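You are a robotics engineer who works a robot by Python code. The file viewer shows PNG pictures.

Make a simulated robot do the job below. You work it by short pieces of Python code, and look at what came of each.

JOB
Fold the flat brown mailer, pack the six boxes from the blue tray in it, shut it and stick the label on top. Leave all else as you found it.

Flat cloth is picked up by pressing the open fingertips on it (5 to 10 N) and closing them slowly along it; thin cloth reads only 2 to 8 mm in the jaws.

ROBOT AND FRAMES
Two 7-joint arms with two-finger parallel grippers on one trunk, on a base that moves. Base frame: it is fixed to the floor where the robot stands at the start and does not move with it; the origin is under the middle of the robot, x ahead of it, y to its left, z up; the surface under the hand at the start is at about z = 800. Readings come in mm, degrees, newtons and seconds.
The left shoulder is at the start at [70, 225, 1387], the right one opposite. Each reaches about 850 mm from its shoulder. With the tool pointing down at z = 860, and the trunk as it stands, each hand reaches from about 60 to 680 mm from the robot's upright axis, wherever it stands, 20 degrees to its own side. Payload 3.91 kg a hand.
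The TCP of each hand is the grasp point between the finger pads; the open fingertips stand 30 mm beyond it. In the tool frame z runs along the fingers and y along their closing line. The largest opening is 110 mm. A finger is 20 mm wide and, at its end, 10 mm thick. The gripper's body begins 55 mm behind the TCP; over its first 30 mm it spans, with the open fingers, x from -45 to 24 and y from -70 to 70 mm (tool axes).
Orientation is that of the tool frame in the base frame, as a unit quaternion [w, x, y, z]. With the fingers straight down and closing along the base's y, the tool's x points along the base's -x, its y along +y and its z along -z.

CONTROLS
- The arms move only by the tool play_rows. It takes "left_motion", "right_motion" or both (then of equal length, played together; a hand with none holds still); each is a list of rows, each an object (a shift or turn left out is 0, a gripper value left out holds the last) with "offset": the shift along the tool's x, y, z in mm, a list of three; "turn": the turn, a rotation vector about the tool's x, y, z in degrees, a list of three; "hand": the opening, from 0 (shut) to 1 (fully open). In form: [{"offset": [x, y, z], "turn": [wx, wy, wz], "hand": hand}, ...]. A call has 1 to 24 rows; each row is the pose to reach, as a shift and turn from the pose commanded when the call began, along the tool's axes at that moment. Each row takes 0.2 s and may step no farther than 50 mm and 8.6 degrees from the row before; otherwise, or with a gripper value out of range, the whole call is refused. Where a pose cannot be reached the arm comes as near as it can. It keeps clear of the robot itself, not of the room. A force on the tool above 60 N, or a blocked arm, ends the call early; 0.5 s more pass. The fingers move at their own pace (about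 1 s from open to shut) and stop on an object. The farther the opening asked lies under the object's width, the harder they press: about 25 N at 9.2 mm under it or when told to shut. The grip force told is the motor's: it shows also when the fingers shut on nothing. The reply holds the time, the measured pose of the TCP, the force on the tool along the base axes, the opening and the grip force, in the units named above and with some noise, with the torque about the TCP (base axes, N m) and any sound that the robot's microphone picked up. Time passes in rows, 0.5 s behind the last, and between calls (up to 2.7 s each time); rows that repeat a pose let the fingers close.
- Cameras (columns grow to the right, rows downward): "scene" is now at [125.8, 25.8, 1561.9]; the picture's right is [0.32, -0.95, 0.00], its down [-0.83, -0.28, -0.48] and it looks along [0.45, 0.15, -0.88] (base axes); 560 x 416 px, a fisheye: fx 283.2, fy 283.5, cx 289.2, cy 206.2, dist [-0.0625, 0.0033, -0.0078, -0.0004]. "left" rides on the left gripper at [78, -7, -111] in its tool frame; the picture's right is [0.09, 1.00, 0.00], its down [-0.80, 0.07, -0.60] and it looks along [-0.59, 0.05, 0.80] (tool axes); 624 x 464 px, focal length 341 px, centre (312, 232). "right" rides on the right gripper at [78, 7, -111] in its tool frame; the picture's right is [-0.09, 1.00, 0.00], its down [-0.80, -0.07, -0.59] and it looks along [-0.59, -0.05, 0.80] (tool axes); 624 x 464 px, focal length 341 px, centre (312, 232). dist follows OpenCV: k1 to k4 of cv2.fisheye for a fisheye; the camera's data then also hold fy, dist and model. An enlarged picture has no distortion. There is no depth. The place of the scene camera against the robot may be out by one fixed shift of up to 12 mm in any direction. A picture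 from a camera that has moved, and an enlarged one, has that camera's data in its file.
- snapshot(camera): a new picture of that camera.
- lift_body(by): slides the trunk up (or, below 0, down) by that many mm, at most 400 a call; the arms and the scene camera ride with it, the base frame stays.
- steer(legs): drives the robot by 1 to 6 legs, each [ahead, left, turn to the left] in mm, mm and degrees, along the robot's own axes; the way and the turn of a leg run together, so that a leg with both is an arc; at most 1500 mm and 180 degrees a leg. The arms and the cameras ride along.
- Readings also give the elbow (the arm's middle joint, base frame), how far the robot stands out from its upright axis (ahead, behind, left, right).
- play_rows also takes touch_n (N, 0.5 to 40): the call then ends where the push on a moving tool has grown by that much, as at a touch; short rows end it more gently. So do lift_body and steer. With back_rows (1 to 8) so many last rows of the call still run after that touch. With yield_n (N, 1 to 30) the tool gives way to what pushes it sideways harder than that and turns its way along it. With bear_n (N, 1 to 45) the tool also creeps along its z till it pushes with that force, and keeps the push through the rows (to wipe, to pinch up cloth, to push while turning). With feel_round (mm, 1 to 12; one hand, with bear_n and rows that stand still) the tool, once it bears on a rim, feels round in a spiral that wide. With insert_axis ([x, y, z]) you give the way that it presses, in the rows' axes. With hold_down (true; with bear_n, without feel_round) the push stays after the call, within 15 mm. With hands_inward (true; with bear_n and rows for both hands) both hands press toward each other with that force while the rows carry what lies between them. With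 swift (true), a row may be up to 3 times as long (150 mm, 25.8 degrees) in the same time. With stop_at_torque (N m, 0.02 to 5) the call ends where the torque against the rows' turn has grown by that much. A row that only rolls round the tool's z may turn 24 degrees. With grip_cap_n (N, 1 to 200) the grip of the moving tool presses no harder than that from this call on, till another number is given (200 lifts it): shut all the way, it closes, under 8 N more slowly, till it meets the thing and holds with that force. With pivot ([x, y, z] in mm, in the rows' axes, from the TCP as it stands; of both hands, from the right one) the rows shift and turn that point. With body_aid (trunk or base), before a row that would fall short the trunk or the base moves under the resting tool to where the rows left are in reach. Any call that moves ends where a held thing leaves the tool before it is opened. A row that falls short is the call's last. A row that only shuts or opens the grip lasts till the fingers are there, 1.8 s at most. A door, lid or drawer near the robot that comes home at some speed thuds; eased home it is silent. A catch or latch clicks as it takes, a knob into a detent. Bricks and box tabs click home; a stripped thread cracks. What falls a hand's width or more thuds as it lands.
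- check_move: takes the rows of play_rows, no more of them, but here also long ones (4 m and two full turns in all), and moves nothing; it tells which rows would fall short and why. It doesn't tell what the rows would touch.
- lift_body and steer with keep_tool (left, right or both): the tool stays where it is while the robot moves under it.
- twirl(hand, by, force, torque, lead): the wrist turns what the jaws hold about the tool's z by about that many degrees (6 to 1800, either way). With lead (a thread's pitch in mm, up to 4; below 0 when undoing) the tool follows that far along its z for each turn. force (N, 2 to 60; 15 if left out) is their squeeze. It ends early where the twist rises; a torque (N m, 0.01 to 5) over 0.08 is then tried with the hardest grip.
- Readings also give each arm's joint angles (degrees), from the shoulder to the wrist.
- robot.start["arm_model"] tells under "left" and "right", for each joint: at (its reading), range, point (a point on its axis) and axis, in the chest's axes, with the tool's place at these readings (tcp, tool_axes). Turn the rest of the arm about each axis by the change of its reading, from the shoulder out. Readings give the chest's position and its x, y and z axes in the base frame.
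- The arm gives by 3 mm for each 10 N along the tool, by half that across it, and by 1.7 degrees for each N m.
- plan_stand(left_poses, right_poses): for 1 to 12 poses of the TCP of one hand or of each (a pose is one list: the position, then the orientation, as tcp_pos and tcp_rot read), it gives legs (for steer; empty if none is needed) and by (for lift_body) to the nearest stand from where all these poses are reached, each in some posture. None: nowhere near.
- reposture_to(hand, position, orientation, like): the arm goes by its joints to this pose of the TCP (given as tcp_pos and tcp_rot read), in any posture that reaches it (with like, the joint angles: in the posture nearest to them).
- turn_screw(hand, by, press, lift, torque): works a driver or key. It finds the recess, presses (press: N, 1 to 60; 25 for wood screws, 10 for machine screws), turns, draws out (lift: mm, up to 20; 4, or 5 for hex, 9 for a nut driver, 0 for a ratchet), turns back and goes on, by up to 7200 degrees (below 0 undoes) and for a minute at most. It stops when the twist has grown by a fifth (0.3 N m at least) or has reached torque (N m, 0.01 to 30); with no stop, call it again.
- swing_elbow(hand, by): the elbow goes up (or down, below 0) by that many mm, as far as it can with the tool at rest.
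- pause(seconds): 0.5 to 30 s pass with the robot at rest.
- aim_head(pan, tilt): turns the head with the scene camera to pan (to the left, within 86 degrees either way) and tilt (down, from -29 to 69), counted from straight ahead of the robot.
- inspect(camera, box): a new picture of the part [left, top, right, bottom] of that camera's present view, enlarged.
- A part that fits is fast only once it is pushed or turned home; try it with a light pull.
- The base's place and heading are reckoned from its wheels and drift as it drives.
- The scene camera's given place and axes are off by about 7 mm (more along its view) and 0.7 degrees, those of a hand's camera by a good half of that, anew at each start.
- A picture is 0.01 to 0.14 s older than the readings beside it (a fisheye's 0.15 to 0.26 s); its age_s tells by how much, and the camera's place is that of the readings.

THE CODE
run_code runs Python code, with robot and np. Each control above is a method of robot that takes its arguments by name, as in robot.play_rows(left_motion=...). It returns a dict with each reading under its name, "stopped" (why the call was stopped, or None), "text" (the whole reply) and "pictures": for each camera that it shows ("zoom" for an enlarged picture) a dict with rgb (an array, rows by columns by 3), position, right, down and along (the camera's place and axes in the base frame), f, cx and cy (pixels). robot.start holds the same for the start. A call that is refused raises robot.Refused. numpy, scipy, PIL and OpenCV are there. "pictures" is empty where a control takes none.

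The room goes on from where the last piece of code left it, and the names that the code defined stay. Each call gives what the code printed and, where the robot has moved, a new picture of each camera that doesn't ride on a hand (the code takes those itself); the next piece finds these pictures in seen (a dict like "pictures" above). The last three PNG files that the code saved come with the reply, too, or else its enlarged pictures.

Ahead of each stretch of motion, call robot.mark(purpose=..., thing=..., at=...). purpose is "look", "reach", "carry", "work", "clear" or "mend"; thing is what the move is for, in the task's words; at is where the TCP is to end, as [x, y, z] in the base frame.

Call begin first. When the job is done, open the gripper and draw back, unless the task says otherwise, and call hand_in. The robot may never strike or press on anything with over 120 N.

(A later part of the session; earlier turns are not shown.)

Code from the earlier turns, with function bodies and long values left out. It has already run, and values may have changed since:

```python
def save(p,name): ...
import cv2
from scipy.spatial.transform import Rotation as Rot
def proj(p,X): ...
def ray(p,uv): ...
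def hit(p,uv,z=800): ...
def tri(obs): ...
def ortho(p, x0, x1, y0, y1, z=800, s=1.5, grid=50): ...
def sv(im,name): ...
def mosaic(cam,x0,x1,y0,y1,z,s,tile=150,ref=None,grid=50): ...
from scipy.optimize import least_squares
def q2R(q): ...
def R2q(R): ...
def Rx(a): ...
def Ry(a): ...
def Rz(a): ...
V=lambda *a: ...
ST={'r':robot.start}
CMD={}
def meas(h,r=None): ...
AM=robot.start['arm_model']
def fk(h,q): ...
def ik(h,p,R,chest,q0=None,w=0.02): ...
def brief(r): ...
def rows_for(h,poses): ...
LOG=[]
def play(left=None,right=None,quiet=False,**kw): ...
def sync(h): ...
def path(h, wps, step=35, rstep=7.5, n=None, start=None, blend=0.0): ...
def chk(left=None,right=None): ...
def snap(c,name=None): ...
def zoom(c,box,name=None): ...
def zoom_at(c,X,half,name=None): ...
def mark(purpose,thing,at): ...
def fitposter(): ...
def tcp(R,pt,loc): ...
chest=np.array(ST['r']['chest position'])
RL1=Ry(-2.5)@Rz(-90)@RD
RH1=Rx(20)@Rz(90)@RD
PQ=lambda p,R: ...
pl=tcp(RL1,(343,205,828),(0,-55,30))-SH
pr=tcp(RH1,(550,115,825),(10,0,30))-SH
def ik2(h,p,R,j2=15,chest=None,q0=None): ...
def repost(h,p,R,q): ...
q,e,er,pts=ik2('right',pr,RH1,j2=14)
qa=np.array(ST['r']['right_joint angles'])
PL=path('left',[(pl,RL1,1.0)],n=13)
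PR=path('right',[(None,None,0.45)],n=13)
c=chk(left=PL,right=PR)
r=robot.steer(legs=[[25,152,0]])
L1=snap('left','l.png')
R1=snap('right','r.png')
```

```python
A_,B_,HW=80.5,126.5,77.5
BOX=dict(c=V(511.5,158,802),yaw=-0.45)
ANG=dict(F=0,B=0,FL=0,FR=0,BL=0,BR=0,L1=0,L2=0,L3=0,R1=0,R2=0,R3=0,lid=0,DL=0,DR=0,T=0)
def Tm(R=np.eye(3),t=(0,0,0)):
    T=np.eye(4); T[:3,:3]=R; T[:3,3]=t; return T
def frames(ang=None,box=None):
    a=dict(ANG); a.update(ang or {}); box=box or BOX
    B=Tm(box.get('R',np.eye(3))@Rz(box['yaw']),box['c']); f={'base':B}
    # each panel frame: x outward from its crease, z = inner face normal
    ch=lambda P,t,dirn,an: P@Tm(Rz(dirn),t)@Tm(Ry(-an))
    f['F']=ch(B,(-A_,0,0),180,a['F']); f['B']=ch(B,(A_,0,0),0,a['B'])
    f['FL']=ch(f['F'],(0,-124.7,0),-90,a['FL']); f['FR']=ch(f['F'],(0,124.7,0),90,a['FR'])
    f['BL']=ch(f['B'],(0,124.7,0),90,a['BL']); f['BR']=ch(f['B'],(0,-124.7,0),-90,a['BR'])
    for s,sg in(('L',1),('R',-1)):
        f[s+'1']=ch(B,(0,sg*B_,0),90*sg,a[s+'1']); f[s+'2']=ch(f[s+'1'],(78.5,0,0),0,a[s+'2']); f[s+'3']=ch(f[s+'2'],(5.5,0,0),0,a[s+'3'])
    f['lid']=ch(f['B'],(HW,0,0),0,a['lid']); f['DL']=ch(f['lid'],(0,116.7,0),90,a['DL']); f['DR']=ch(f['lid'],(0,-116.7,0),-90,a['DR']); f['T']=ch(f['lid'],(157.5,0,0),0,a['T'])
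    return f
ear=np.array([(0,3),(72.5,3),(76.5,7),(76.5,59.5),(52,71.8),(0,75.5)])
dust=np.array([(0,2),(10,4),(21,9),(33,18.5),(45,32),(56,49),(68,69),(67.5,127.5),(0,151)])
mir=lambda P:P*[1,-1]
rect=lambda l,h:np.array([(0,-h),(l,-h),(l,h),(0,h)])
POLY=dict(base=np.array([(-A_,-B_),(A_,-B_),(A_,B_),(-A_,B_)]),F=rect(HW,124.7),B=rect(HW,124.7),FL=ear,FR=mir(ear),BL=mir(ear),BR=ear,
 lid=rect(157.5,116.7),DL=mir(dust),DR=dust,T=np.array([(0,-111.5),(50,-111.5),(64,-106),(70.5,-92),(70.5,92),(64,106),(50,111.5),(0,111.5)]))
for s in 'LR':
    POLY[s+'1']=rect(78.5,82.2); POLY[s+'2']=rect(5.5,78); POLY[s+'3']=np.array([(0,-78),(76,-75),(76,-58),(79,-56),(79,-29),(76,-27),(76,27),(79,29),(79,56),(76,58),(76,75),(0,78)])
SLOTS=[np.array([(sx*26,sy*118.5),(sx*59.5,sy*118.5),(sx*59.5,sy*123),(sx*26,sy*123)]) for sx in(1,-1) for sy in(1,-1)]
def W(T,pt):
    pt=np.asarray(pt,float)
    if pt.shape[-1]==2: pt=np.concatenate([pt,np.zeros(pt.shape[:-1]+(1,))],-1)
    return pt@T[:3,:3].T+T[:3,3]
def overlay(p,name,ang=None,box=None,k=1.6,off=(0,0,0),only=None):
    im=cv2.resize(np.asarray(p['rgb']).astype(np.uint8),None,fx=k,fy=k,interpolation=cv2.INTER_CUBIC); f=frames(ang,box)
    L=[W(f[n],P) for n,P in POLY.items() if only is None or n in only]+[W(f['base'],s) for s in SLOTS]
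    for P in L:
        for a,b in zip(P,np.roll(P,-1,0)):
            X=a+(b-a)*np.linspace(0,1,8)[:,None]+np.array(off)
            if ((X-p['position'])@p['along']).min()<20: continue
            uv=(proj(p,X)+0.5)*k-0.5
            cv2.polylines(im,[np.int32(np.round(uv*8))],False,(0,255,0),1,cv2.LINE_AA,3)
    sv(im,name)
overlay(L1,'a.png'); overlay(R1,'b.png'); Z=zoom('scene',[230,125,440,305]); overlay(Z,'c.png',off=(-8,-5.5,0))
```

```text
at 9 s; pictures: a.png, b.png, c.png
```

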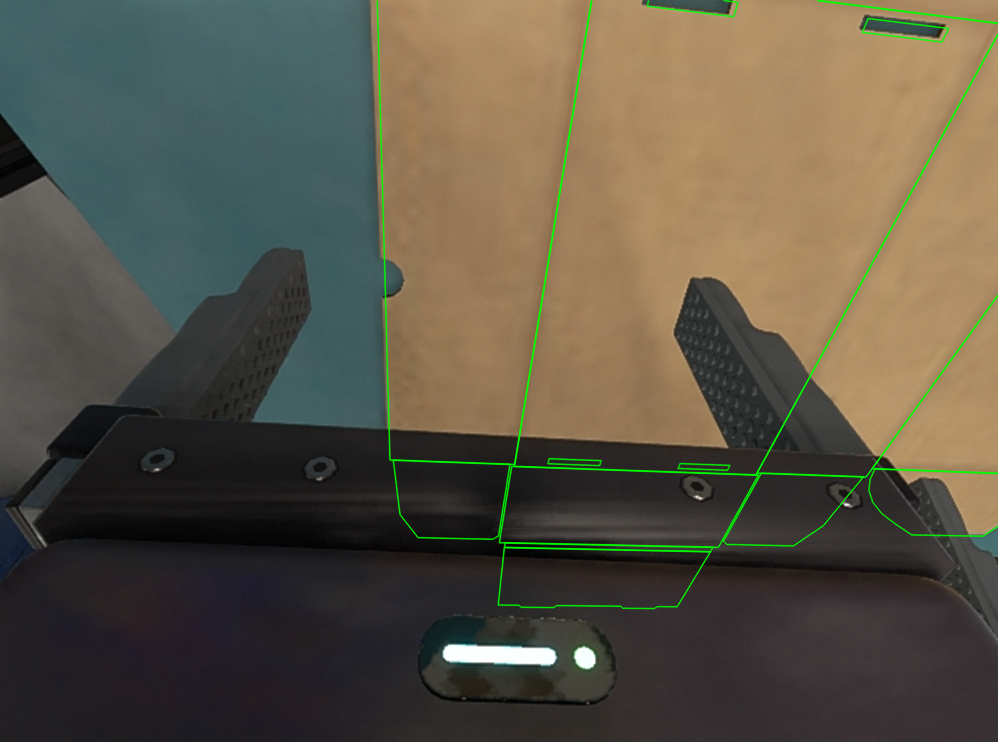

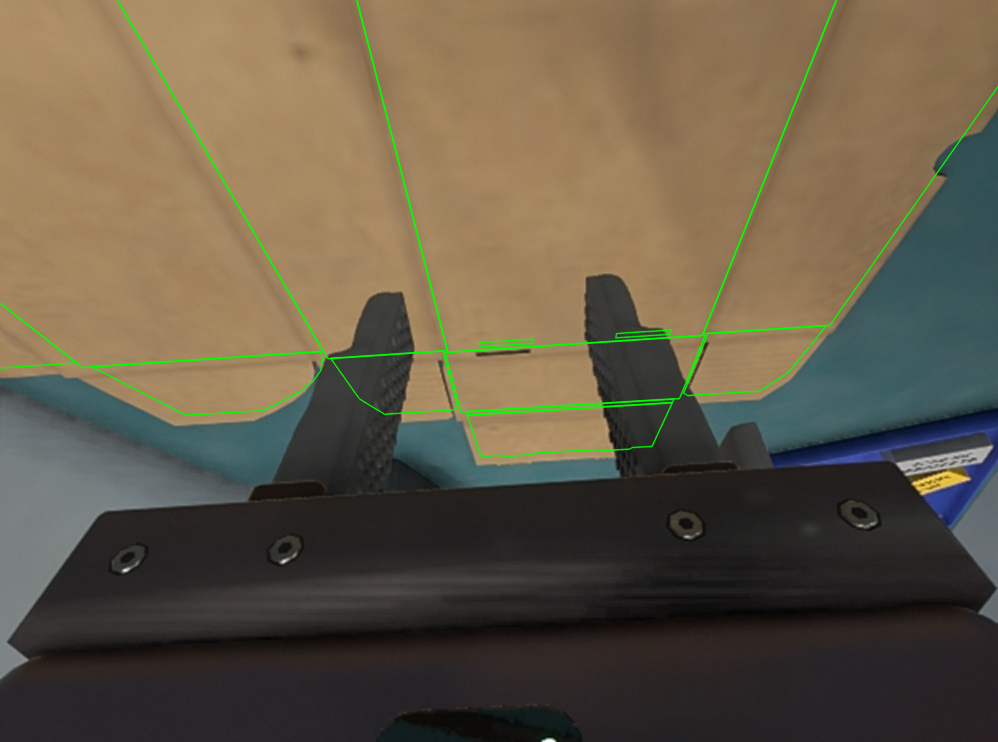

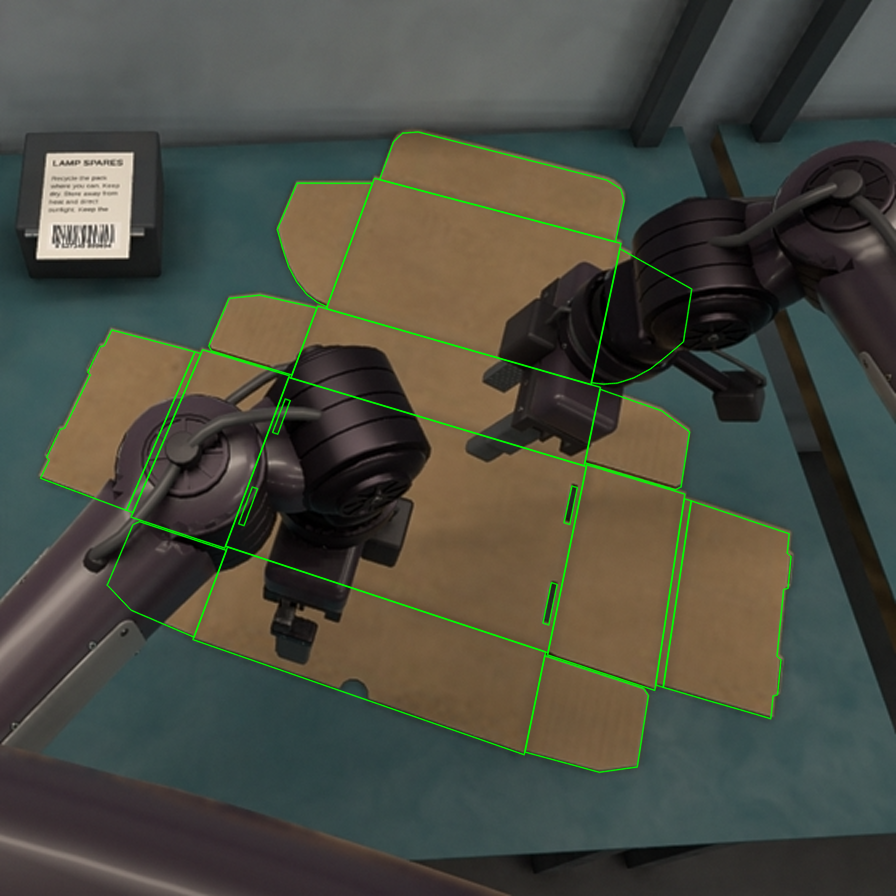

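```python
def resync(hs=('left','right')):
    for h in hs: CMD[h][0]=meas(h)[0]
def tip(h,loc,r=None):
    p,R=meas(h,r); return p+R@np.asarray(loc,float)
mark('reach','base of the mailer',meas('right')[0]+V(0,0,-70))
r=robot.lift_body(by=-70); ST['r']=r; resync(); brief(r)
L2=snap('left','l.png'); R2=snap('right')
print('holder tip',tip('right',(10,0,30)),'lifter pad',tip('left',(0,-55,30)))
p=CMD['right'][0]
mark('work','hold the mailer down',p+V(0,0,-20))
r=play(right=path('right',[(p+V(0,0,-12),None,None)],n=1)+path('right',[(p+V(0,0,-30),None,None)],n=6,start=[p+V(0,0,-12),CMD['right'][1],0.45]),touch_n=4)
print('holder tip',tip('right',(10,0,30)))
overlay(L2,'a.png')
```

```text
t=10.6 stopped=None
 l p=[397.2 205.2 860.6] dp=[0. 0. 0.] dR=[-0.1 -0.   0.1] F=[0.5, -0.9, 0.5] T=[-0.02, 0.0, 0.01] w=110.1 g=0.0 q=[-7, 0, -23, 105, -29, -97, -38] el=[78, 374, 1018]
 r p=[550.4 113.5 856.9] dp=[0. 0. 0.] dR=[0.3 0.1 0.2] F=[-0.4, 0.2, 0.3] T=[0.03, 0.02, 0.04] w=49.7 g=0.0 q=[42, 15, -43, 61, -76, -35, 17] el=[304, -131, 1109]
holder tip [550.4 114.5 825.3] lifter pad [343.6 205.1 828.2]
t=12.7 stopped=stopped in row 6 (right hand): the force on the tool changed by as much as was asked; the commanded pose now lies on the row's line, as far along as the tool got
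 l p=[397.7 205.3 860.3] dp=[ 0.5  0.1 -0.3] dR=[-0.1 -0.   0.1] F=[-0.7, 0.0, 0.3] T=[0.0, 0.02, 0.01] w=110.1 g=0.1 q=[-7, 0, -23, 105, -29, -97, -38] el=[79, 374, 1016]
 r p=[551.6 114.5 834.6] dp=[1.2 1.  7.7] dR=[0.2 0.1 0.2] F=[-0.1, -0.2, 1.0] T=[0.01, -0.03, 0.02] w=49.7 g=0.2 q=[41, 14, -44, 58, -72, -34, 13] el=[301, -129, 1105]
  > right joints allow a turn about the tool's z of: [200.0, -250.0]
  > stopped in row 6 (right hand): the force on the tool changed by as much as was asked; the commanded pose now lies on the row's line, as far along as the tool got
holder tip [551.5 115.5 803. ]
at 13 s; pictures: scene, l.png, a.png
```

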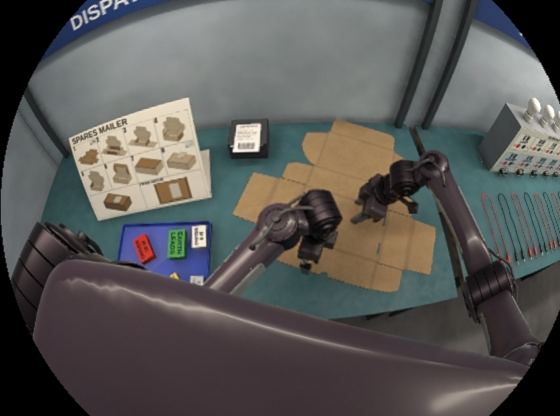

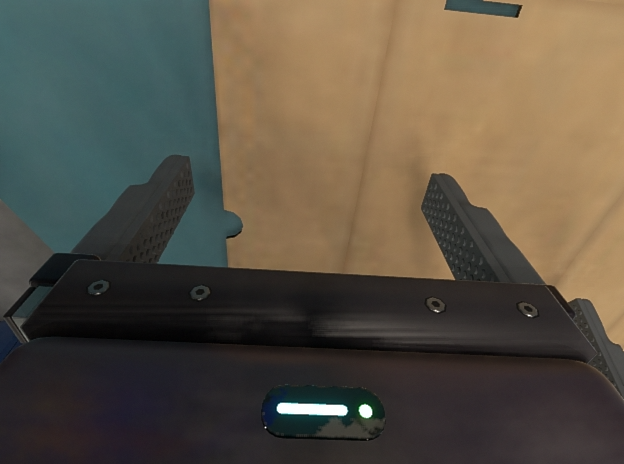

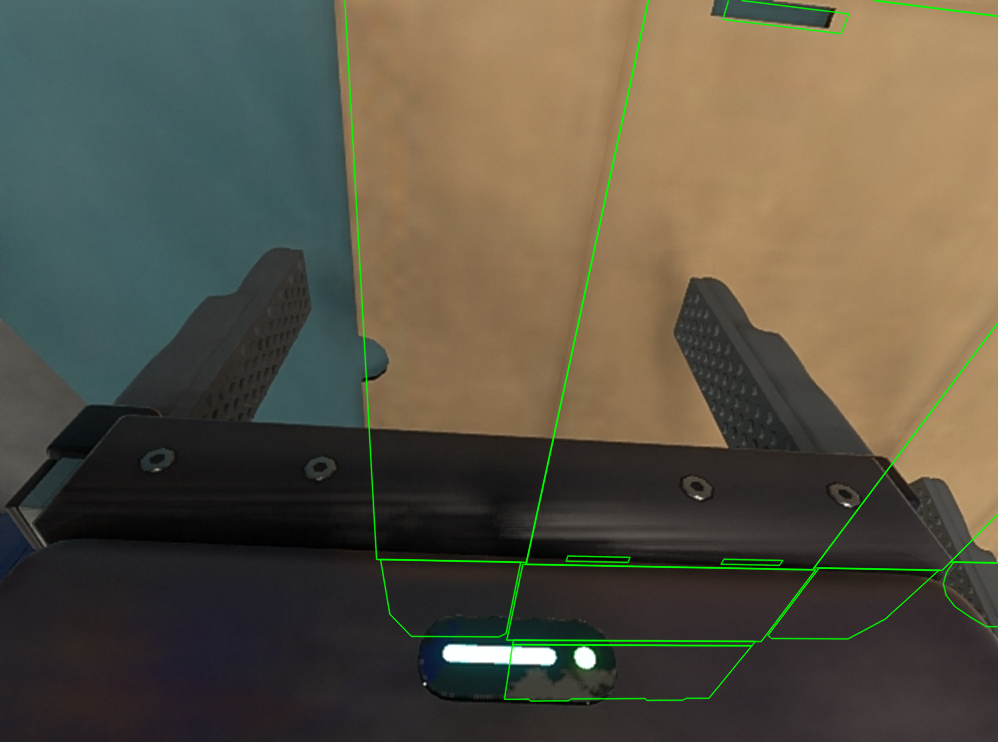

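```python
def press_vec(R,F):  # command shift that makes the tool push with force F (base axes)
    return R@((R.T@np.asarray(F,float))*V(.15,.15,.3))
resync()
p,R,g=CMD['right']
d=press_vec(R,(0,0,-24)); print(d)
r=play(right=path('right',[(p+d,None,None)],n=3))
p,R,g=CMD['left']=[meas('left')[0],CMD['left'][1],1.0]
mark('reach','front wall of the mailer',p+V(2,0,-27))
P=path('left',[(p+V(2,0,-21),None,None)],n=2); P+=path('left',[(p+V(2,0,-31),None,None)],n=7,start=P[-1])
r=play(left=P,touch_n=2.5)
print('pad',tip('left',(0,-55,30)),'heel',tip('left',(0,-65,30)))
L3=zoom('left',[130,110,330,260],'a.png')
```

```text
[-0.   1.2 -6.8]
t=13.5 stopped=None
 l p=[396.7 206.  860.5] dp=[-1.   0.7  0.2] dR=[-0.  -0.1  0.2] F=[0.8, 0.3, -0.6] T=[-0.02, -0.02, 0.03] w=110.1 g=0.0 q=[-7, 0, -23, 105, -29, -97, -38] el=[79, 374, 1016]
 r p=[551.4 114.4 834.3] dp=[-0.2 -1.3  6.5] dR=[0.3 0.  0.3] F=[-2.8, -3.6, 12.4] T=[-0.11, 0.13, -0.04] w=49.4 g=0.0 q=[42, 14, -45, 57, -72, -34, 13] el=[300, -125, 1109]
  > right joints allow a turn about the tool's z of: [190.0, -250.0]
t=16.1 stopped=stopped in row 8 (left hand): the force on the tool changed by as much as was asked; the commanded pose now lies on the row's line, as far along as the tool got
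 l p=[400.3 205.5 832. ] dp=[ 1.6 -0.5  2.5] dR=[-0.1 -0.   0.2] F=[0.8, -0.5, 0.2] T=[-0.04, 0.0, 0.0] w=110.0 g=0.1 q=[-6, 2, -25, 100, -29, -92, -36] el=[84, 385, 1019]
 r p=[553.3 114.  834.2] dp=[ 1.7 -1.7  6.4] dR=[0.1 0.1 0.2] F=[0.8, -1.0, 2.9] T=[0.0, -0.01, 0.01] w=49.4 g=0.1 q=[41, 14, -45, 57, -72, -34, 13] el=[305, -125, 1102]
  > left joints allow a turn about the tool's z of: [180.0, -290.0]
  > stopped in row 8 (left hand): the force on the tool changed by as much as was asked; the commanded pose now lies on the row's line, as far along as the tool got
pad [346.7 205.3 799.6] heel [336.7 205.3 799.2]
at 16 s; pictures: scene, a.png
```

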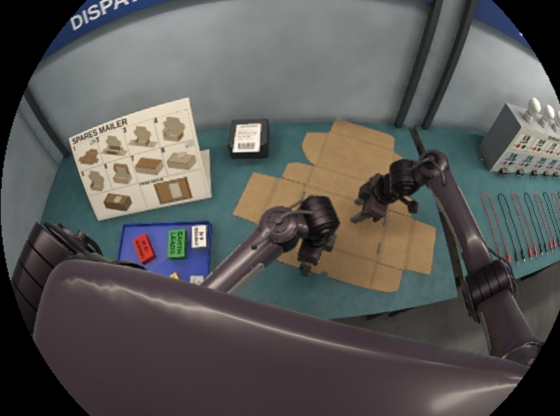

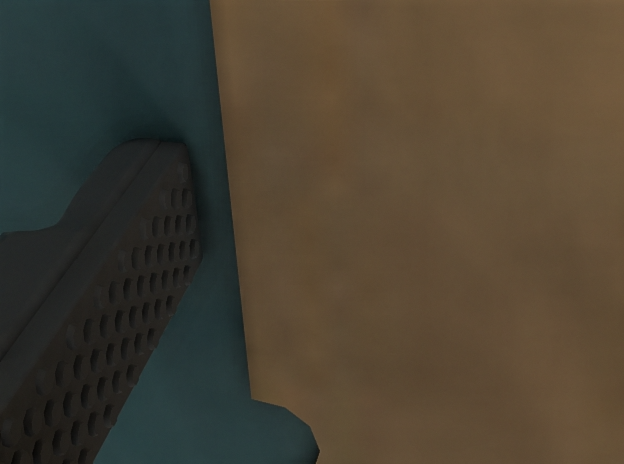

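```python
for i in range(3):
    r=robot.snapshot(camera='left'); print(list(r.keys()), r['pictures']['left']['position'])
print('pad corners',hit(L3,(186,143),799.6),hit(L3,(202,256),799.6))
print('edge',hit(L3,(210,0),801.5),hit(L3,(226,150),801.5),hit(L3,(251,398),801.5))
for r in LOG[-3:]: print(r['chest position'],r['chest axes'],r['robot x, y, heading'])
p,R=meas('left'); print('pad corner px',proj(L3,p+R@V(10,-55,30)),proj(L3,p+R@V(-10,-55,30)))
```

```text
['stopped', 'text', 'taken', 'pictures'] [387.9 284.1 943.1]
['stopped', 'text', 'taken', 'pictures'] [387.9 284.1 943.1]
['stopped', 'text', 'taken', 'pictures'] [387.9 284.1 943.1]
pad corners [345.4 216.7 799.6] [345.6 198.1 799.6]
edge [351.5 238.  801.5] [351.4 216.9 801.5] [351.1 172.2 801.5]
[29.6, 155.2, 1317.3] [[1.0, 0.0022, -0.0036], [-0.0022, 1.0, 0.0003], [0.0036, -0.0003, 1.0]] [25.5, 156.6, -0.1]
[26.8, 154.0, 1318.3] [[1.0, 0.0017, -0.0013], [-0.0017, 1.0, 0.0009], [0.0013, -0.0009, 1.0]] [25.5, 156.5, -0.1]
[30.1, 155.0, 1316.2] [[1.0, 0.0025, -0.0033], [-0.0025, 1.0, 0.0005], [0.0033, -0.0004, 1.0]] [25.6, 156.7, -0.1]
pad corner px [196.  152.7] [211.5 272.1]
at 16 s; pictures: none, as the robot has not moved
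```

```python
def hold(h,F=20,n=3,d=(0,0,-1)):
    p,R,g=CMD[h]
    ax=[float(x) for x in R.T@V(*d)]
    return play(**{h:[(p,R,None)]*n},bear_n=F,hold_down=True,insert_axis=ax)
mark('work','hold the mailer down',meas('right')[0])
try:
    r=hold('right',20)
except robot.Refused as e: print('refused',e)
print('pad',tip('left',(0,-55,30)),'holder',tip('right',(10,0,30)))
```

```text
t=16.9 stopped=None
 l p=[398.5 203.1 834.1] dp=[-1.8 -2.4  2.1] dR=[ 0.1 -0.2  0.2] F=[0.1, -0.7, 1.1] T=[-0.03, 0.06, -0.03] w=110.1 g=0.1 q=[-5, 3, -25, 100, -29, -92, -36] el=[84, 388, 1014]
 r p=[553.2 113.9 833.9] dp=[ 1.6 -1.8  6.1] dR=[ 0.4 -0.1  0.3] F=[-1.9, -0.4, 20.4] T=[0.02, 0.14, -0.01] w=49.7 g=0.1 q=[42, 14, -45, 56, -72, -33, 12] el=[303, -122, 1107]
  > left_mean force: [0.1, 0.0, 0.59]
  > right_mean force: [-0.26, -1.45, 13.5]
  > right joints allow a turn about the tool's z of: [190.0, -250.0]
pad [345.  203.  801.6] holder [553.3 115.  802.3]
at 17 s; pictures: scene
```

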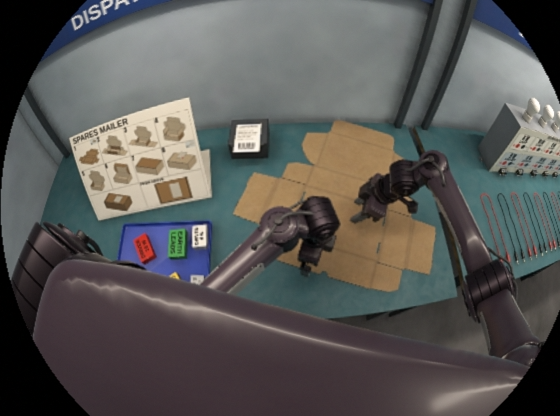

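```python
resync(('left',)); p,R,g=CMD['left']
mark('work','front wall of the mailer',p+V(8,0,-2))
P=[(p+V(dx,0,dz),R,None) for dx,dz in((2,-1.5),(4,-1.8),(5.5,-1.8),(7,-1.8),(8,-1.8),(9,-1.8),(10,-1.8),(11,-1.8))]
r=play(left=P,touch_n=5)
print('pad',tip('left',(0,-55,30)),'holder',tip('right',(10,0,30)))
L3=zoom('left',[130,110,330,260],'a.png')
```

```text
t=18.0 stopped=stopped in row 3 (left hand): the force on the tool changed by as much as was asked; the commanded pose now lies on the row's line, as far along as the tool got
 l p=[399.  205.9 833.2] dp=[-10.5   2.8   0.9] dR=[-0.   0.4  0.2] F=[0.3, -1.2, 0.9] T=[-0.05, 0.1, 0.12] w=110.1 g=0.1 q=[-5, 2, -24, 100, -29, -92, -37] el=[87, 382, 1018]
 r p=[553.3 113.8 833.9] dp=[-0.2 -1.2  5.8] dR=[0.4 0.  0.3] F=[-3.8, -2.1, 21.7] T=[-0.02, 0.18, -0.06] w=49.7 g=0.1 q=[42, 13, -45, 56, -72, -33, 12] el=[303, -126, 1109]
  > left joints allow a turn about the tool's z of: [180.0, -290.0]
  > stopped in row 3 (left hand): the force on the tool changed by as much as was asked; the commanded pose now lies on the row's line, as far along as the tool got
pad [345.1 205.7 801.2] holder [553.3 114.9 802.3]
at 18 s; pictures: scene, a.png
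```

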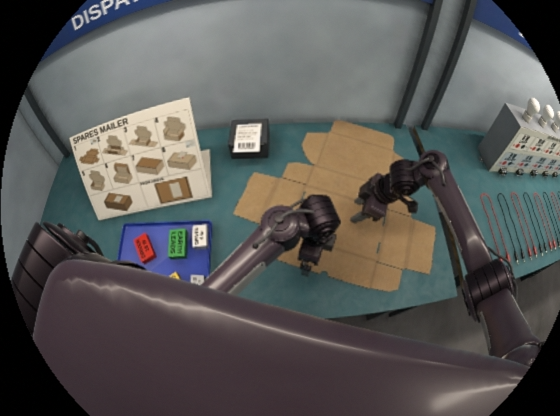

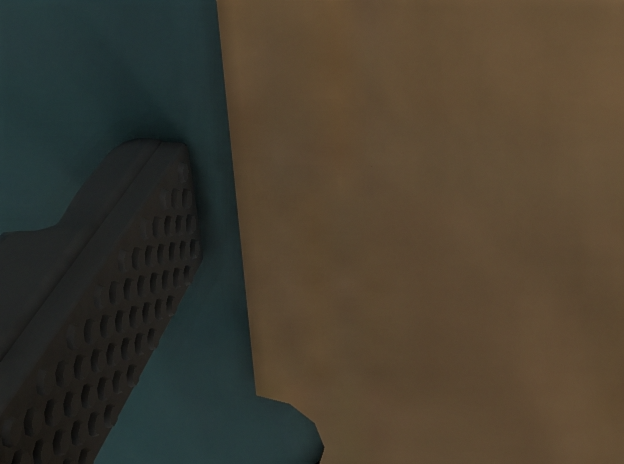

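```python
print('notch corner now',hit(L3,(257,395),801.5),'edge',hit(L3,(217,0),801.5),hit(L3,(233,150),801.5))
for r in LOG[-5:]: print(r['clock'],r['chest position'],r['chest axes'],r['left_tcp_pos'],r['left_tcp_rot'],r['left_joint angles'])
for r in LOG[-5:]:
    C=np.array(r['chest axes']).T; p,R,_=fk('left',r['left_joint angles']); print(C@p+r['chest position']-np.array(r['left_tcp_pos']))
print(LOG[-1]['text'])
```

```text
notch corner now [352.3 170.4 801.5] edge [352.3 236.  801.5] [352.4 214.8 801.5]
12.7 [29.6, 155.2, 1317.3] [[1.0, 0.0022, -0.0036], [-0.0022, 1.0, 0.0003], [0.0036, -0.0003, 1.0]] [397.7, 205.3, 860.3] [0.016, 0.706, 0.707, 0.015] [-6.8, 0.4, -23.3, 105.0, -29.3, -96.9, -37.8]
13.5 [26.8, 154.0, 1318.3] [[1.0, 0.0017, -0.0013], [-0.0017, 1.0, 0.0009], [0.0013, -0.0009, 1.0]] [396.7, 206.0, 860.5] [0.016, 0.706, 0.708, 0.016] [-6.6, 0.4, -23.2, 104.8, -29.3, -96.8, -37.8]
16.1 [30.1, 155.0, 1316.2] [[1.0, 0.0025, -0.0033], [-0.0025, 1.0, 0.0005], [0.0033, -0.0004, 1.0]] [400.3, 205.5, 832.0] [0.016, 0.706, 0.708, 0.015] [-5.5, 2.5, -24.6, 100.5, -28.8, -92.3, -36.5]
16.9 [25.8, 156.0, 1318.1] [[1.0, 0.002, -0.0008], [-0.002, 1.0, 0.0004], [0.0008, -0.0004, 1.0]] [398.5, 203.1, 834.1] [0.016, 0.706, 0.708, 0.017] [-5.2, 2.6, -24.8, 100.1, -28.7, -92.1, -36.4]
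18.0 [25.6, 155.8, 1317.8] [[1.0, 0.0021, -0.0007], [-0.0021, 1.0, 0.0005], [0.0007, -0.0005, 1.0]] [399.0, 205.9, 833.2] [0.013, 0.706, 0.708, 0.013] [-5.1, 1.9, -24.2, 99.6, -28.9, -92.5, -36.8]
[-3.5 -1.2  1.2]
[-2.6 -2.5  2.7]
[-2.5 -0.4  1.5]
[-2.7  2.5  1. ]
[-2.7 -0.8  1.1]
clock: 18.0
left_tcp_pos: [399.0, 205.9, 833.2]
left_tcp_rot: [0.013, 0.706, 0.708, 0.013]
left_contact_force: [0.3, -1.2, 0.9]
left_torque: [-0.05, 0.1, 0.12]
left_gripper_width: 110.1
left_grip_force: 0.1
left_joint angles: [-5.1, 1.9, -24.2, 99.6, -28.9, -92.5, -36.8]
left_elbow: [87.4, 381.5, 1018.2]
right_tcp_pos: [553.3, 113.8, 833.9]
right_tcp_rot: [-0.125, 0.698, -0.694, -0.126]
right_contact_force: [-3.8, -2.1, 21.7]
right_still pressing with: 20
right_torque: [-0.02, 0.18, -0.06]
right_gripper_width: 49.7
right_grip_force: 0.1
right_joint angles: [41.7, 13.4, -44.6, 55.9, -71.8, -33.1, 12.0]
right_elbow: [302.7, -126.2, 1108.7]
left joints allow a turn about the tool's z of: [180.0, -290.0]
trunk travel left (down, up): [-812.0, 128.0]
robot x, y, heading: [25.5, 156.6, -0.1]
stands out: [583.0, 265.0, 289.0, 361.0]
chest position: [25.6, 155.8, 1317.8]
chest axes: [[1.0, 0.0021, -0.0007], [-0.0021, 1.0, 0.0005], [0.0007, -0.0005, 1.0]]
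head pan, tilt: [18.7, 61.2]
stopped in row 3 (left hand): the force on the tool changed by as much as was asked; the commanded pose now lies on the row's line, as far along as the tool got
at 18 s; pictures: none, as the robot has not moved
```

```python
resync(('left',)); p,R,g=CMD['left']
P=[(p+V(dx,0,0),R,None) for dx in(2,4,6,7.5,8.7,8.7)]
r=play(left=P,bear_n=2)
print('pad',tip('left',(0,-55,30)),'holder',tip('right',(10,0,30)))
L3=zoom('left',[130,110,330,260],'a.png')
```

```text
t=19.3 stopped=None
 l p=[405.9 204.9 832.9] dp=[-1.8 -1.  -0.3] dR=[0.1 0.5 0.2] F=[-5.4, -1.9, 2.0] T=[-0.06, 0.27, 0.01] w=110.1 g=0.6 q=[-4, 1, -24, 98, -29, -93, -37] el=[92, 377, 1016]
 r p=[553.2 113.8 833.9] dp=[-0.3 -1.2  5.8] dR=[ 0.4 -0.1  0.3] F=[-2.1, -0.9, 20.1] T=[-0.02, 0.19, -0.09] w=49.7 g=0.2 q=[42, 13, -45, 56, -72, -33, 12] el=[303, -125, 1106]
  > left joints allow a turn about the tool's z of: [180.0, -290.0]
pad [352.  204.8 801. ] holder [553.3 114.9 802.3]
at 19 s; pictures: scene, a.png
```

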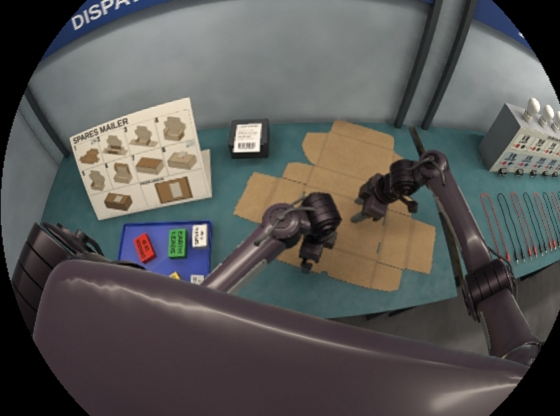

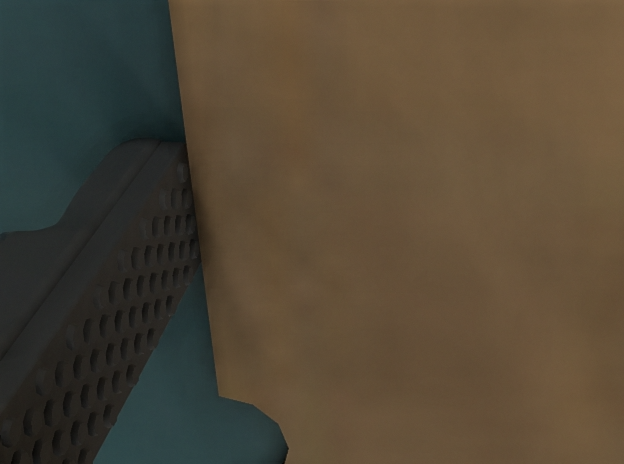

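```python
p0=meas('left')[0].copy(); R=CMD['left'][1]
CMD['left'][0]=p0+V(1.8,0,0)   # commanded pose, 1.8 mm into the edge
def arcF(phi,comp): 
    a=np.radians(phi); r=77.5-comp
    return p0+V(77.5-r*np.cos(a),0,r*np.sin(a))
mark('work','front wall of the mailer',arcF(42,3))
P=[(arcF(a,3.0),R,None) for a in(0,2,5,9,14,20,27,35,42)]
r=play(left=P)
print('pad',tip('left',(0,-55,30)),'holder',tip('right',(10,0,30)))
L4=snap('left','a.png'); Z=zoom('scene',[250,170,420,305],'b.png')
```

```text
t=21.5 stopped=None
 l p=[429.  204.4 882. ] dp=[ 1.  -0.5 -0.8] dR=[-0.  -0.3  0.2] F=[0.3, 0.5, -0.4] T=[-0.02, 0.0, -0.01] w=110.1 g=0.0 q=[-2, -4, -20, 102, -30, -100, -41] el=[102, 356, 1018]
 r p=[552.7 113.6 834. ] dp=[-0.8 -1.4  5.9] dR=[ 0.5 -0.1  0.1] F=[-3.5, -2.8, 20.9] T=[-0.04, 0.13, -0.12] w=49.3 g=0.2 q=[42, 13, -45, 56, -72, -33, 12] el=[301, -125, 1105]
  > left joints allow a turn about the tool's z of: [50.0, -20.0]
pad [375.5 204.2 849.4] holder [552.8 114.7 802.4]
at 22 s; pictures: scene, a.png, b.png
```

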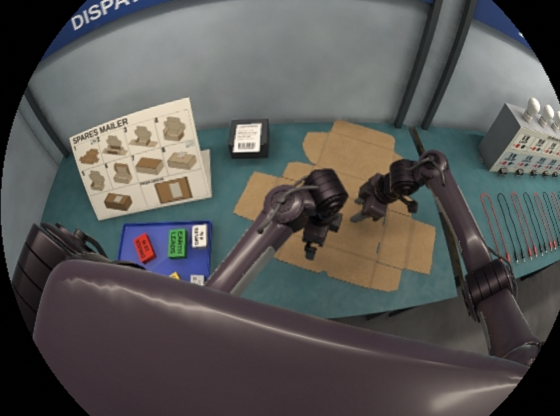

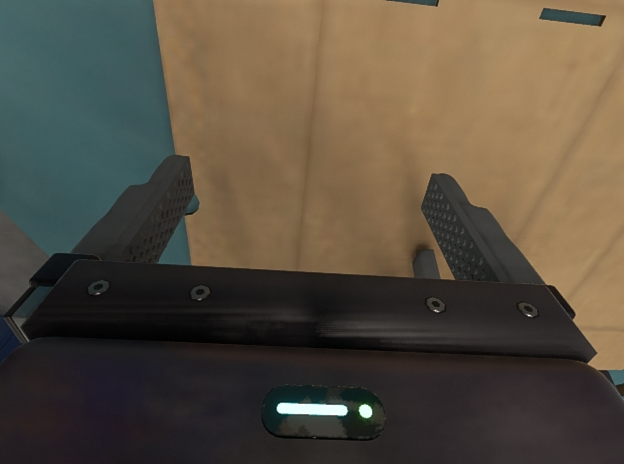

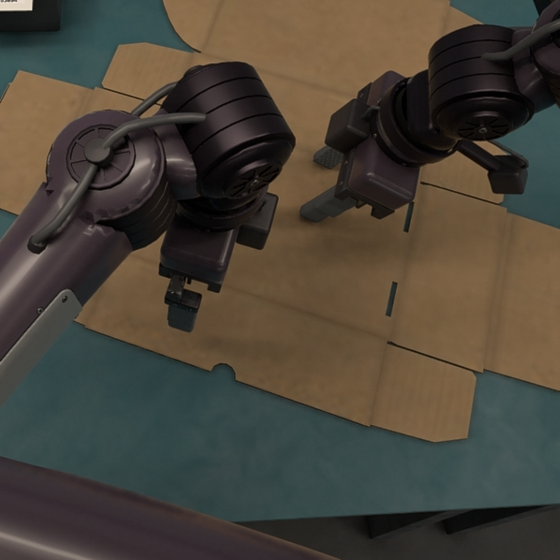

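```python
BOX['c']=V(510.3,159.5,802)
overlay(L4,'a.png')
Z1=zoom('left',[130,110,330,260],'b.png')
Z2=zoom('scene',[335,245,405,300],'c.png')
print([hit(L4,uv,802) for uv in((155,0),(174,150),(193,262))],[hit(L4,uv,802) for uv in((322,20),(309,250))],[hit(L4,uv,802) for uv in((543,8),(606,15))])
```

```text
[array([355.4, 267.6, 802. ]), array([353.2, 195.1, 802. ]), array([354.1, 108.2, 802. ])] [array([432. , 266.6, 802. ]), array([438.1, 124. , 802. ])] [array([537.6, 280.8, 802. ]), array([570.6, 280.8, 802. ])]
at 22 s; pictures: a.png, b.png, c.png
```

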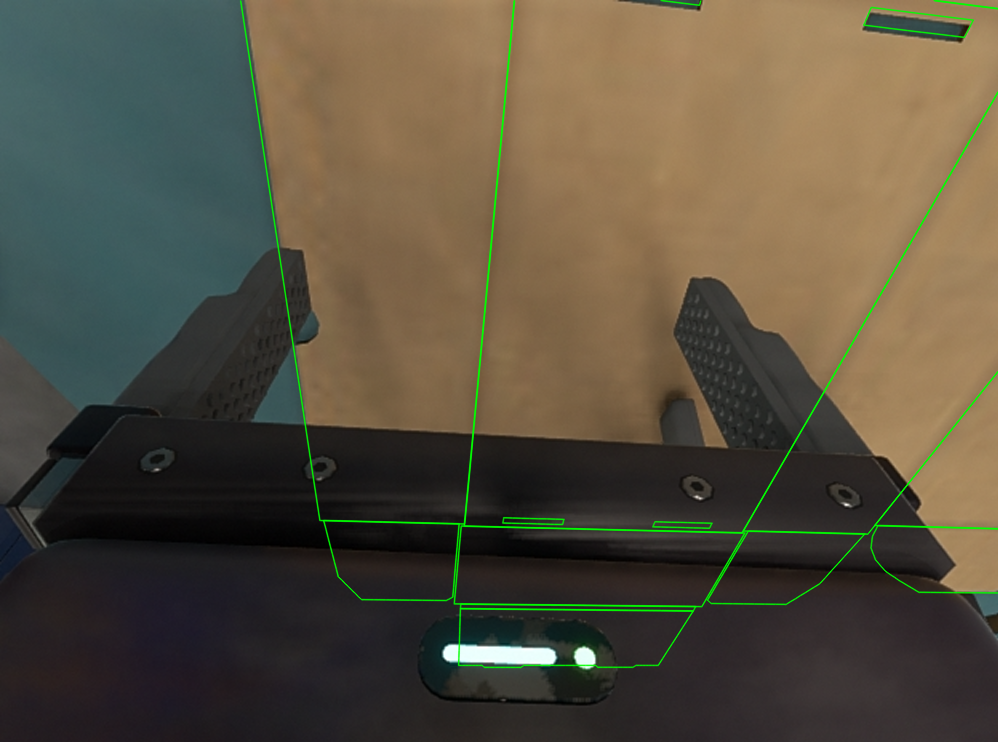

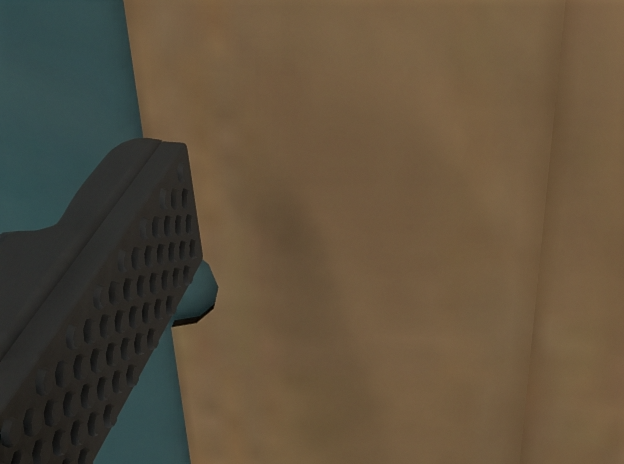

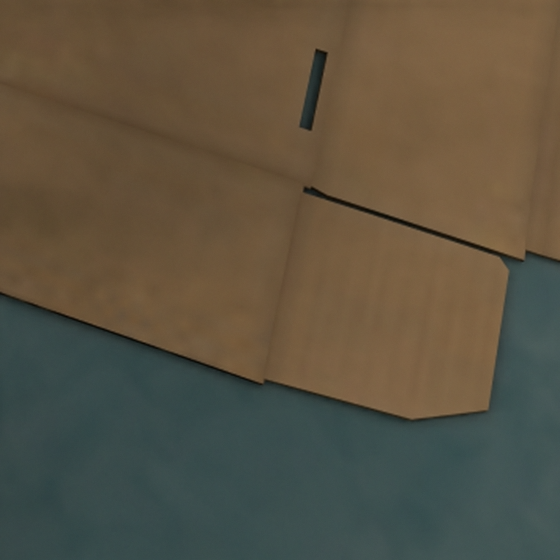

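```python
resync(('left',)); p,R,g=CMD['left']
mark('mend','front wall of the mailer',p0)
P=path('left',[(p0+V(-4,0,14),None,None),(p0+V(-4,0,1.5),None,None)],step=22,blend=0.3)
r=play(left=P,quiet=True); print('pad',tip('left',(0,-55,30)),r['left_contact_force'])
resync(('left',)); p=CMD['left'][0]; dx=352.0+1.8-tip('left',(0,-55,30))[0]
P=[(p+V(dx*s,0,0),R,None) for s in(0,0,0.35,0.7,1,1)]
r=play(left=P,bear_n=3)
print('pad',tip('left',(0,-55,30)),'holder',tip('right',(10,0,30)))
L3=zoom('left',[130,110,330,260],'a.png')
```

```text
pad [347.8 205.1 801.5] [-0.1, -0.6, 0.5]
t=24.0 stopped=None
 l p=[407.1 206.2 832.2] dp=[-0.2  0.9 -1.9] dR=[-0.   0.1  0.3] F=[-2.0, 0.9, 4.7] T=[0.04, 0.31, 0.0] w=110.1 g=0.0 q=[-4, 2, -24, 99, -29, -92, -37] el=[88, 381, 1016]
 r p=[552.7 113.6 834. ] dp=[-0.8 -1.4  5.9] dR=[ 0.5 -0.1  0.1] F=[-1.5, -2.5, 19.8] T=[-0.01, 0.16, -0.09] w=49.3 g=0.1 q=[42, 13, -45, 56, -72, -33, 12] el=[304, -121, 1104]
  > left joints allow a turn about the tool's z of: [180.0, -290.0]
pad [353.4 205.9 799.9] holder [552.8 114.7 802.4]
at 24 s; pictures: scene, a.png
```

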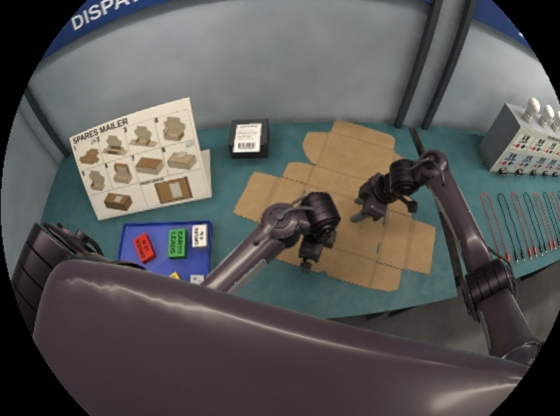

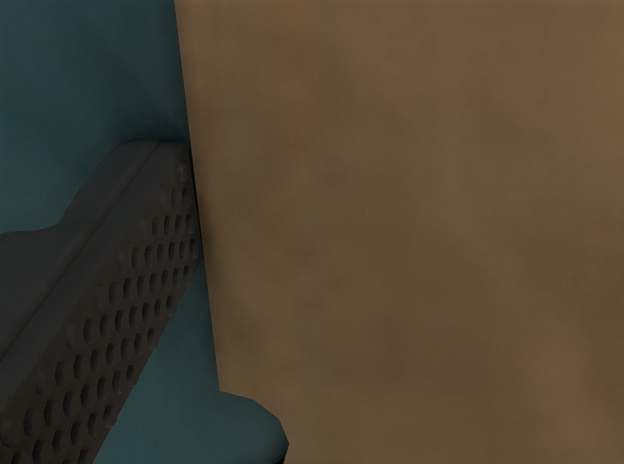

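```python
p,R,g=CMD['left']; CMD['left'][0]=p=meas('left')[0]; p1=p.copy()
mark('work','front wall of the mailer',p+V(3,0,9))
ax=[float(x) for x in R.T@V(1,0,0)]
P=[(p+V(0,0,dz),R,None) for dz in(0,0,0,0,1.5,3.5,6,9)]
r=play(left=P,bear_n=10,insert_axis=ax)
print('pad',tip('left',(0,-55,30)),'holder',tip('right',(10,0,30)))
L3=zoom('left',[130,110,330,260],'a.png'); Z2=zoom('scene',[335,245,405,300],'c.png')
```

```text
t=26.1 stopped=None
 l p=[407.8 206.  839.2] dp=[ 0.7 -0.2 -2. ] dR=[0.2 0.6 0. ] F=[-8.8, -0.2, -0.6] T=[0.04, 0.25, -0.07] w=110.1 g=0.1 q=[-4, 1, -23, 99, -29, -94, -38] el=[94, 377, 1018]
 r p=[552.9 113.7 834. ] dp=[-0.6 -1.3  5.9] dR=[ 0.4 -0.1 -0. ] F=[-0.6, -3.2, 20.1] T=[-0.1, 0.16, -0.18] w=49.3 g=0.1 q=[42, 13, -45, 56, -72, -33, 12] el=[302, -121, 1109]
  > left joints allow a turn about the tool's z of: [170.0, -290.0]
pad [353.8 206.1 807.4] holder [552.9 114.8 802.4]
at 26 s; pictures: scene, a.png, c.png
```

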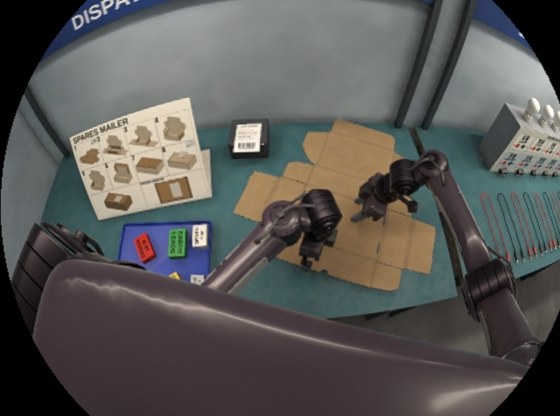

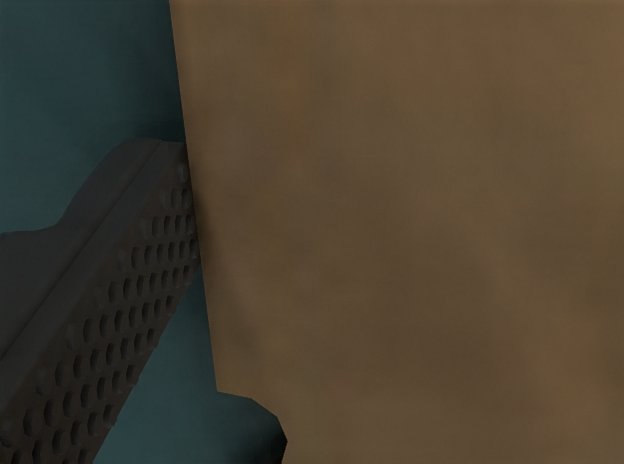

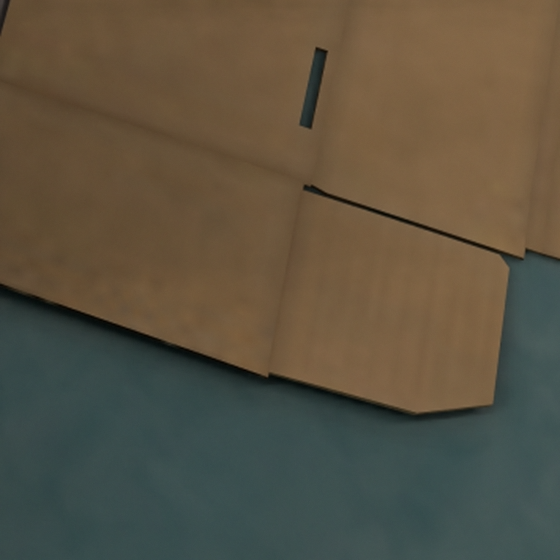

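```python
p=meas('left')[0]; CMD['left'][0]=p.copy()
ph0=np.degrees(np.arcsin(7.5/77.5))
def darc(a,a0,r=77.5):
    a,a0=np.radians(a),np.radians(a0); return r*(np.cos(a0)-np.cos(a)), r*(np.sin(a)-np.sin(a0))
P=[]
for a in(ph0,9,14,20,26,32,38,44,48):
    dx,dz=darc(a,ph0); P.append((p+V(dx,0,dz),R,None))
mark('work','front wall of the mailer',P[-1][0])
r=play(left=P,bear_n=10,insert_axis=ax)
print('pad',tip('left',(0,-55,30)),'holder',tip('right',(10,0,30)))
L4=snap('left','a.png'); Z=zoom('scene',[250,170,420,305],'b.png')
```

```text
t=28.3 stopped=None
 l p=[447.8 205.5 891.4] dp=[14.7 -0.5  2.1] dR=[-0.1 -0.2  0.3] F=[0.1, -0.7, -0.3] T=[-0.02, -0.04, -0.03] w=110.1 g=0.1 q=[1, -6, -18, 100, -30, -102, -43] el=[121, 345, 1019]
 r p=[553.5 112.4 834.2] dp=[ 0.  -2.6  6.1] dR=[ 0.5 -0.2 -0. ] F=[-1.0, -2.0, 20.7] T=[-0.07, 0.16, -0.16] w=49.5 g=0.0 q=[42, 13, -45, 56, -72, -33, 12] el=[304, -126, 1107]
  > left joints allow a turn about the tool's z of: [30.0, -20.0]
pad [394.3 205.1 858.9] holder [553.6 113.6 802.6]
at 28 s; pictures: scene, a.png, b.png
```

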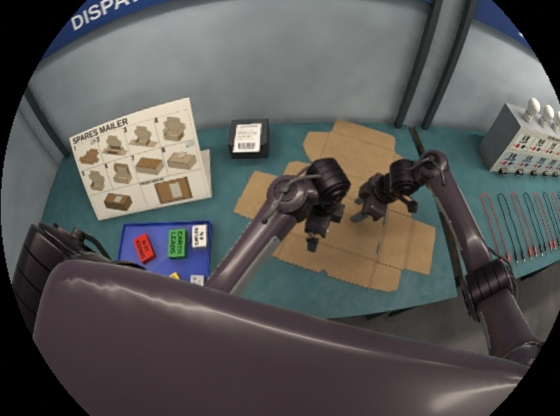

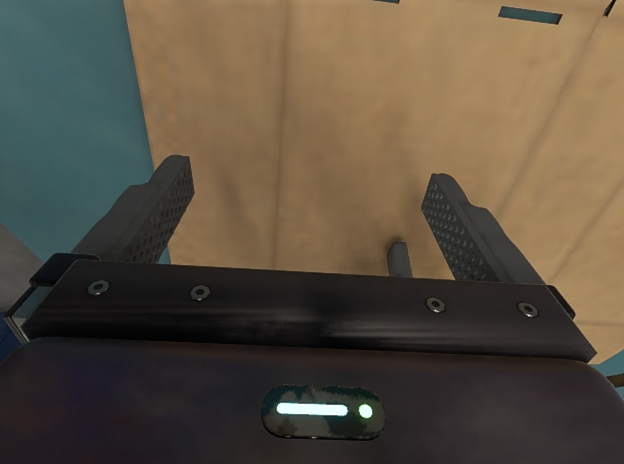

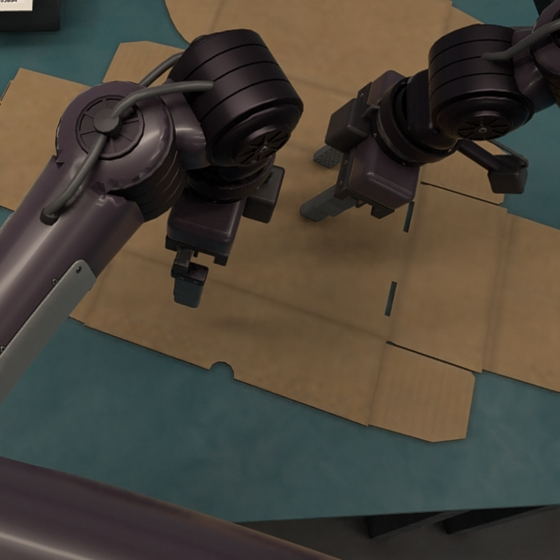

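```python
Za=zoom('left',[490,0,580,40],'a.png')
Zb=zoom('scene',[335,245,405,300],'b.png')
Zc=zoom('right',[60,0,560,250],'c.png')
print({k:v for k,v in Za.items() if k!='rgb'})
```

```text
{'position': array([ 435.8,  283.7, 1002.3]), 'right': array([1. , 0.1, 0. ]), 'down': array([ 0. , -0.8,  0.6]), 'along': array([ 0.1, -0.6, -0.8]), 'f': 2362.0, 'cx': -1234.1, 'cy': 1608.5, 'age_s': 0.117}
at 28 s; pictures: a.png, b.png, c.png
```

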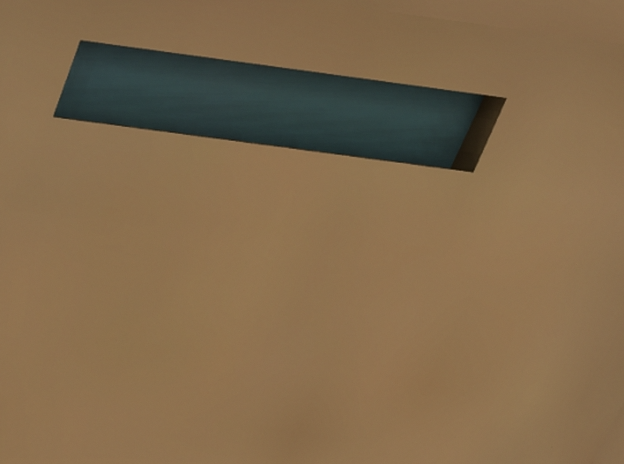

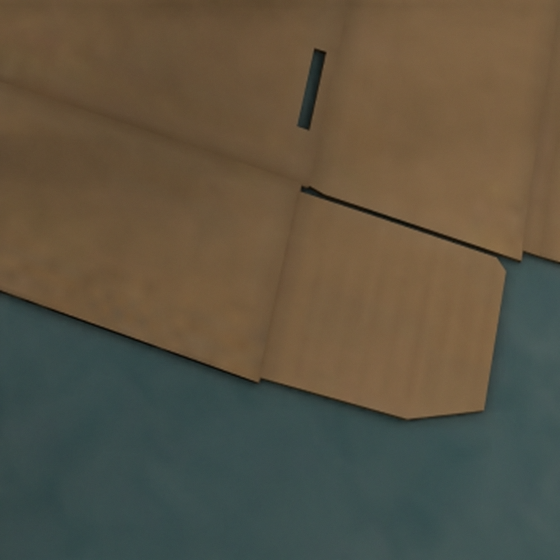

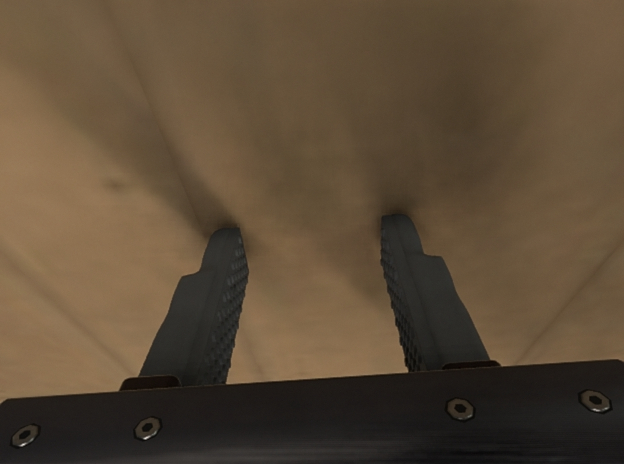

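```python
def swing(h,by):
    r=robot.swing_elbow(hand=h,by=by); ST['r']=r; resync((h,)); brief(r); return r
mark('mend','front wall of the mailer',p1)
swing('left',30)
r=hold('right',30)
resync(('left',)); p,R,g=CMD['left']
P=path('left',[(p1+V(-4,0,20),None,None),(p1+V(-4,0,2.5),None,None)],step=24,blend=0.3)
r=play(left=P,quiet=True); print('pad',tip('left',(0,-55,30)),r['left_contact_force'])
L3=zoom('left',[130,110,330,260],'a.png')
```

```text
t=30.6 stopped=None
 l p=[447.7 205.5 891.1] dp=[0. 0. 0.] dR=[-0.1 -0.3 -0. ] F=[0.7, 0.2, 0.2] T=[0.0, -0.05, -0.02] w=110.1 g=0.1 q=[22, 10, -58, 92, 81, -112, -114] el=[216, 415, 1043]
 r p=[553.5 112.4 834.2] dp=[ 0.  -2.6  6.1] dR=[ 0.4 -0.2 -0. ] F=[-0.7, -2.3, 19.3] T=[-0.06, 0.16, -0.13] w=49.5 g=0.0 q=[42, 14, -45, 56, -72, -33, 12] el=[304, -126, 1107]
t=31.4 stopped=None
 l p=[447.  207.3 891.9] dp=[-0.7  1.8  0.8] dR=[-0.  -0.3  0.3] F=[-0.3, -0.3, -0.4] T=[-0.02, 0.01, -0.02] w=110.1 g=0.0 q=[22, 10, -58, 92, 81, -112, -114] el=[215, 419, 1043]
 r p=[553.5 112.4 834.1] dp=[ 0.  -2.6  6. ] dR=[ 0.6 -0.1 -0. ] F=[-3.3, -2.4, 31.4] T=[-0.06, 0.32, -0.11] w=49.5 g=0.0 q=[42, 13, -45, 55, -72, -33, 12] el=[306, -125, 1108]
  > left_mean force: [-0.13, -0.2, -0.01]
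  > right_mean force: [-2.58, -2.99, 27.18]
  > right joints allow a turn about the tool's z of: [190.0, -250.0]
pad [349.5 203.2 801.7] [0.5, -0.6, 0.6]
at 33 s; pictures: scene, a.png
```

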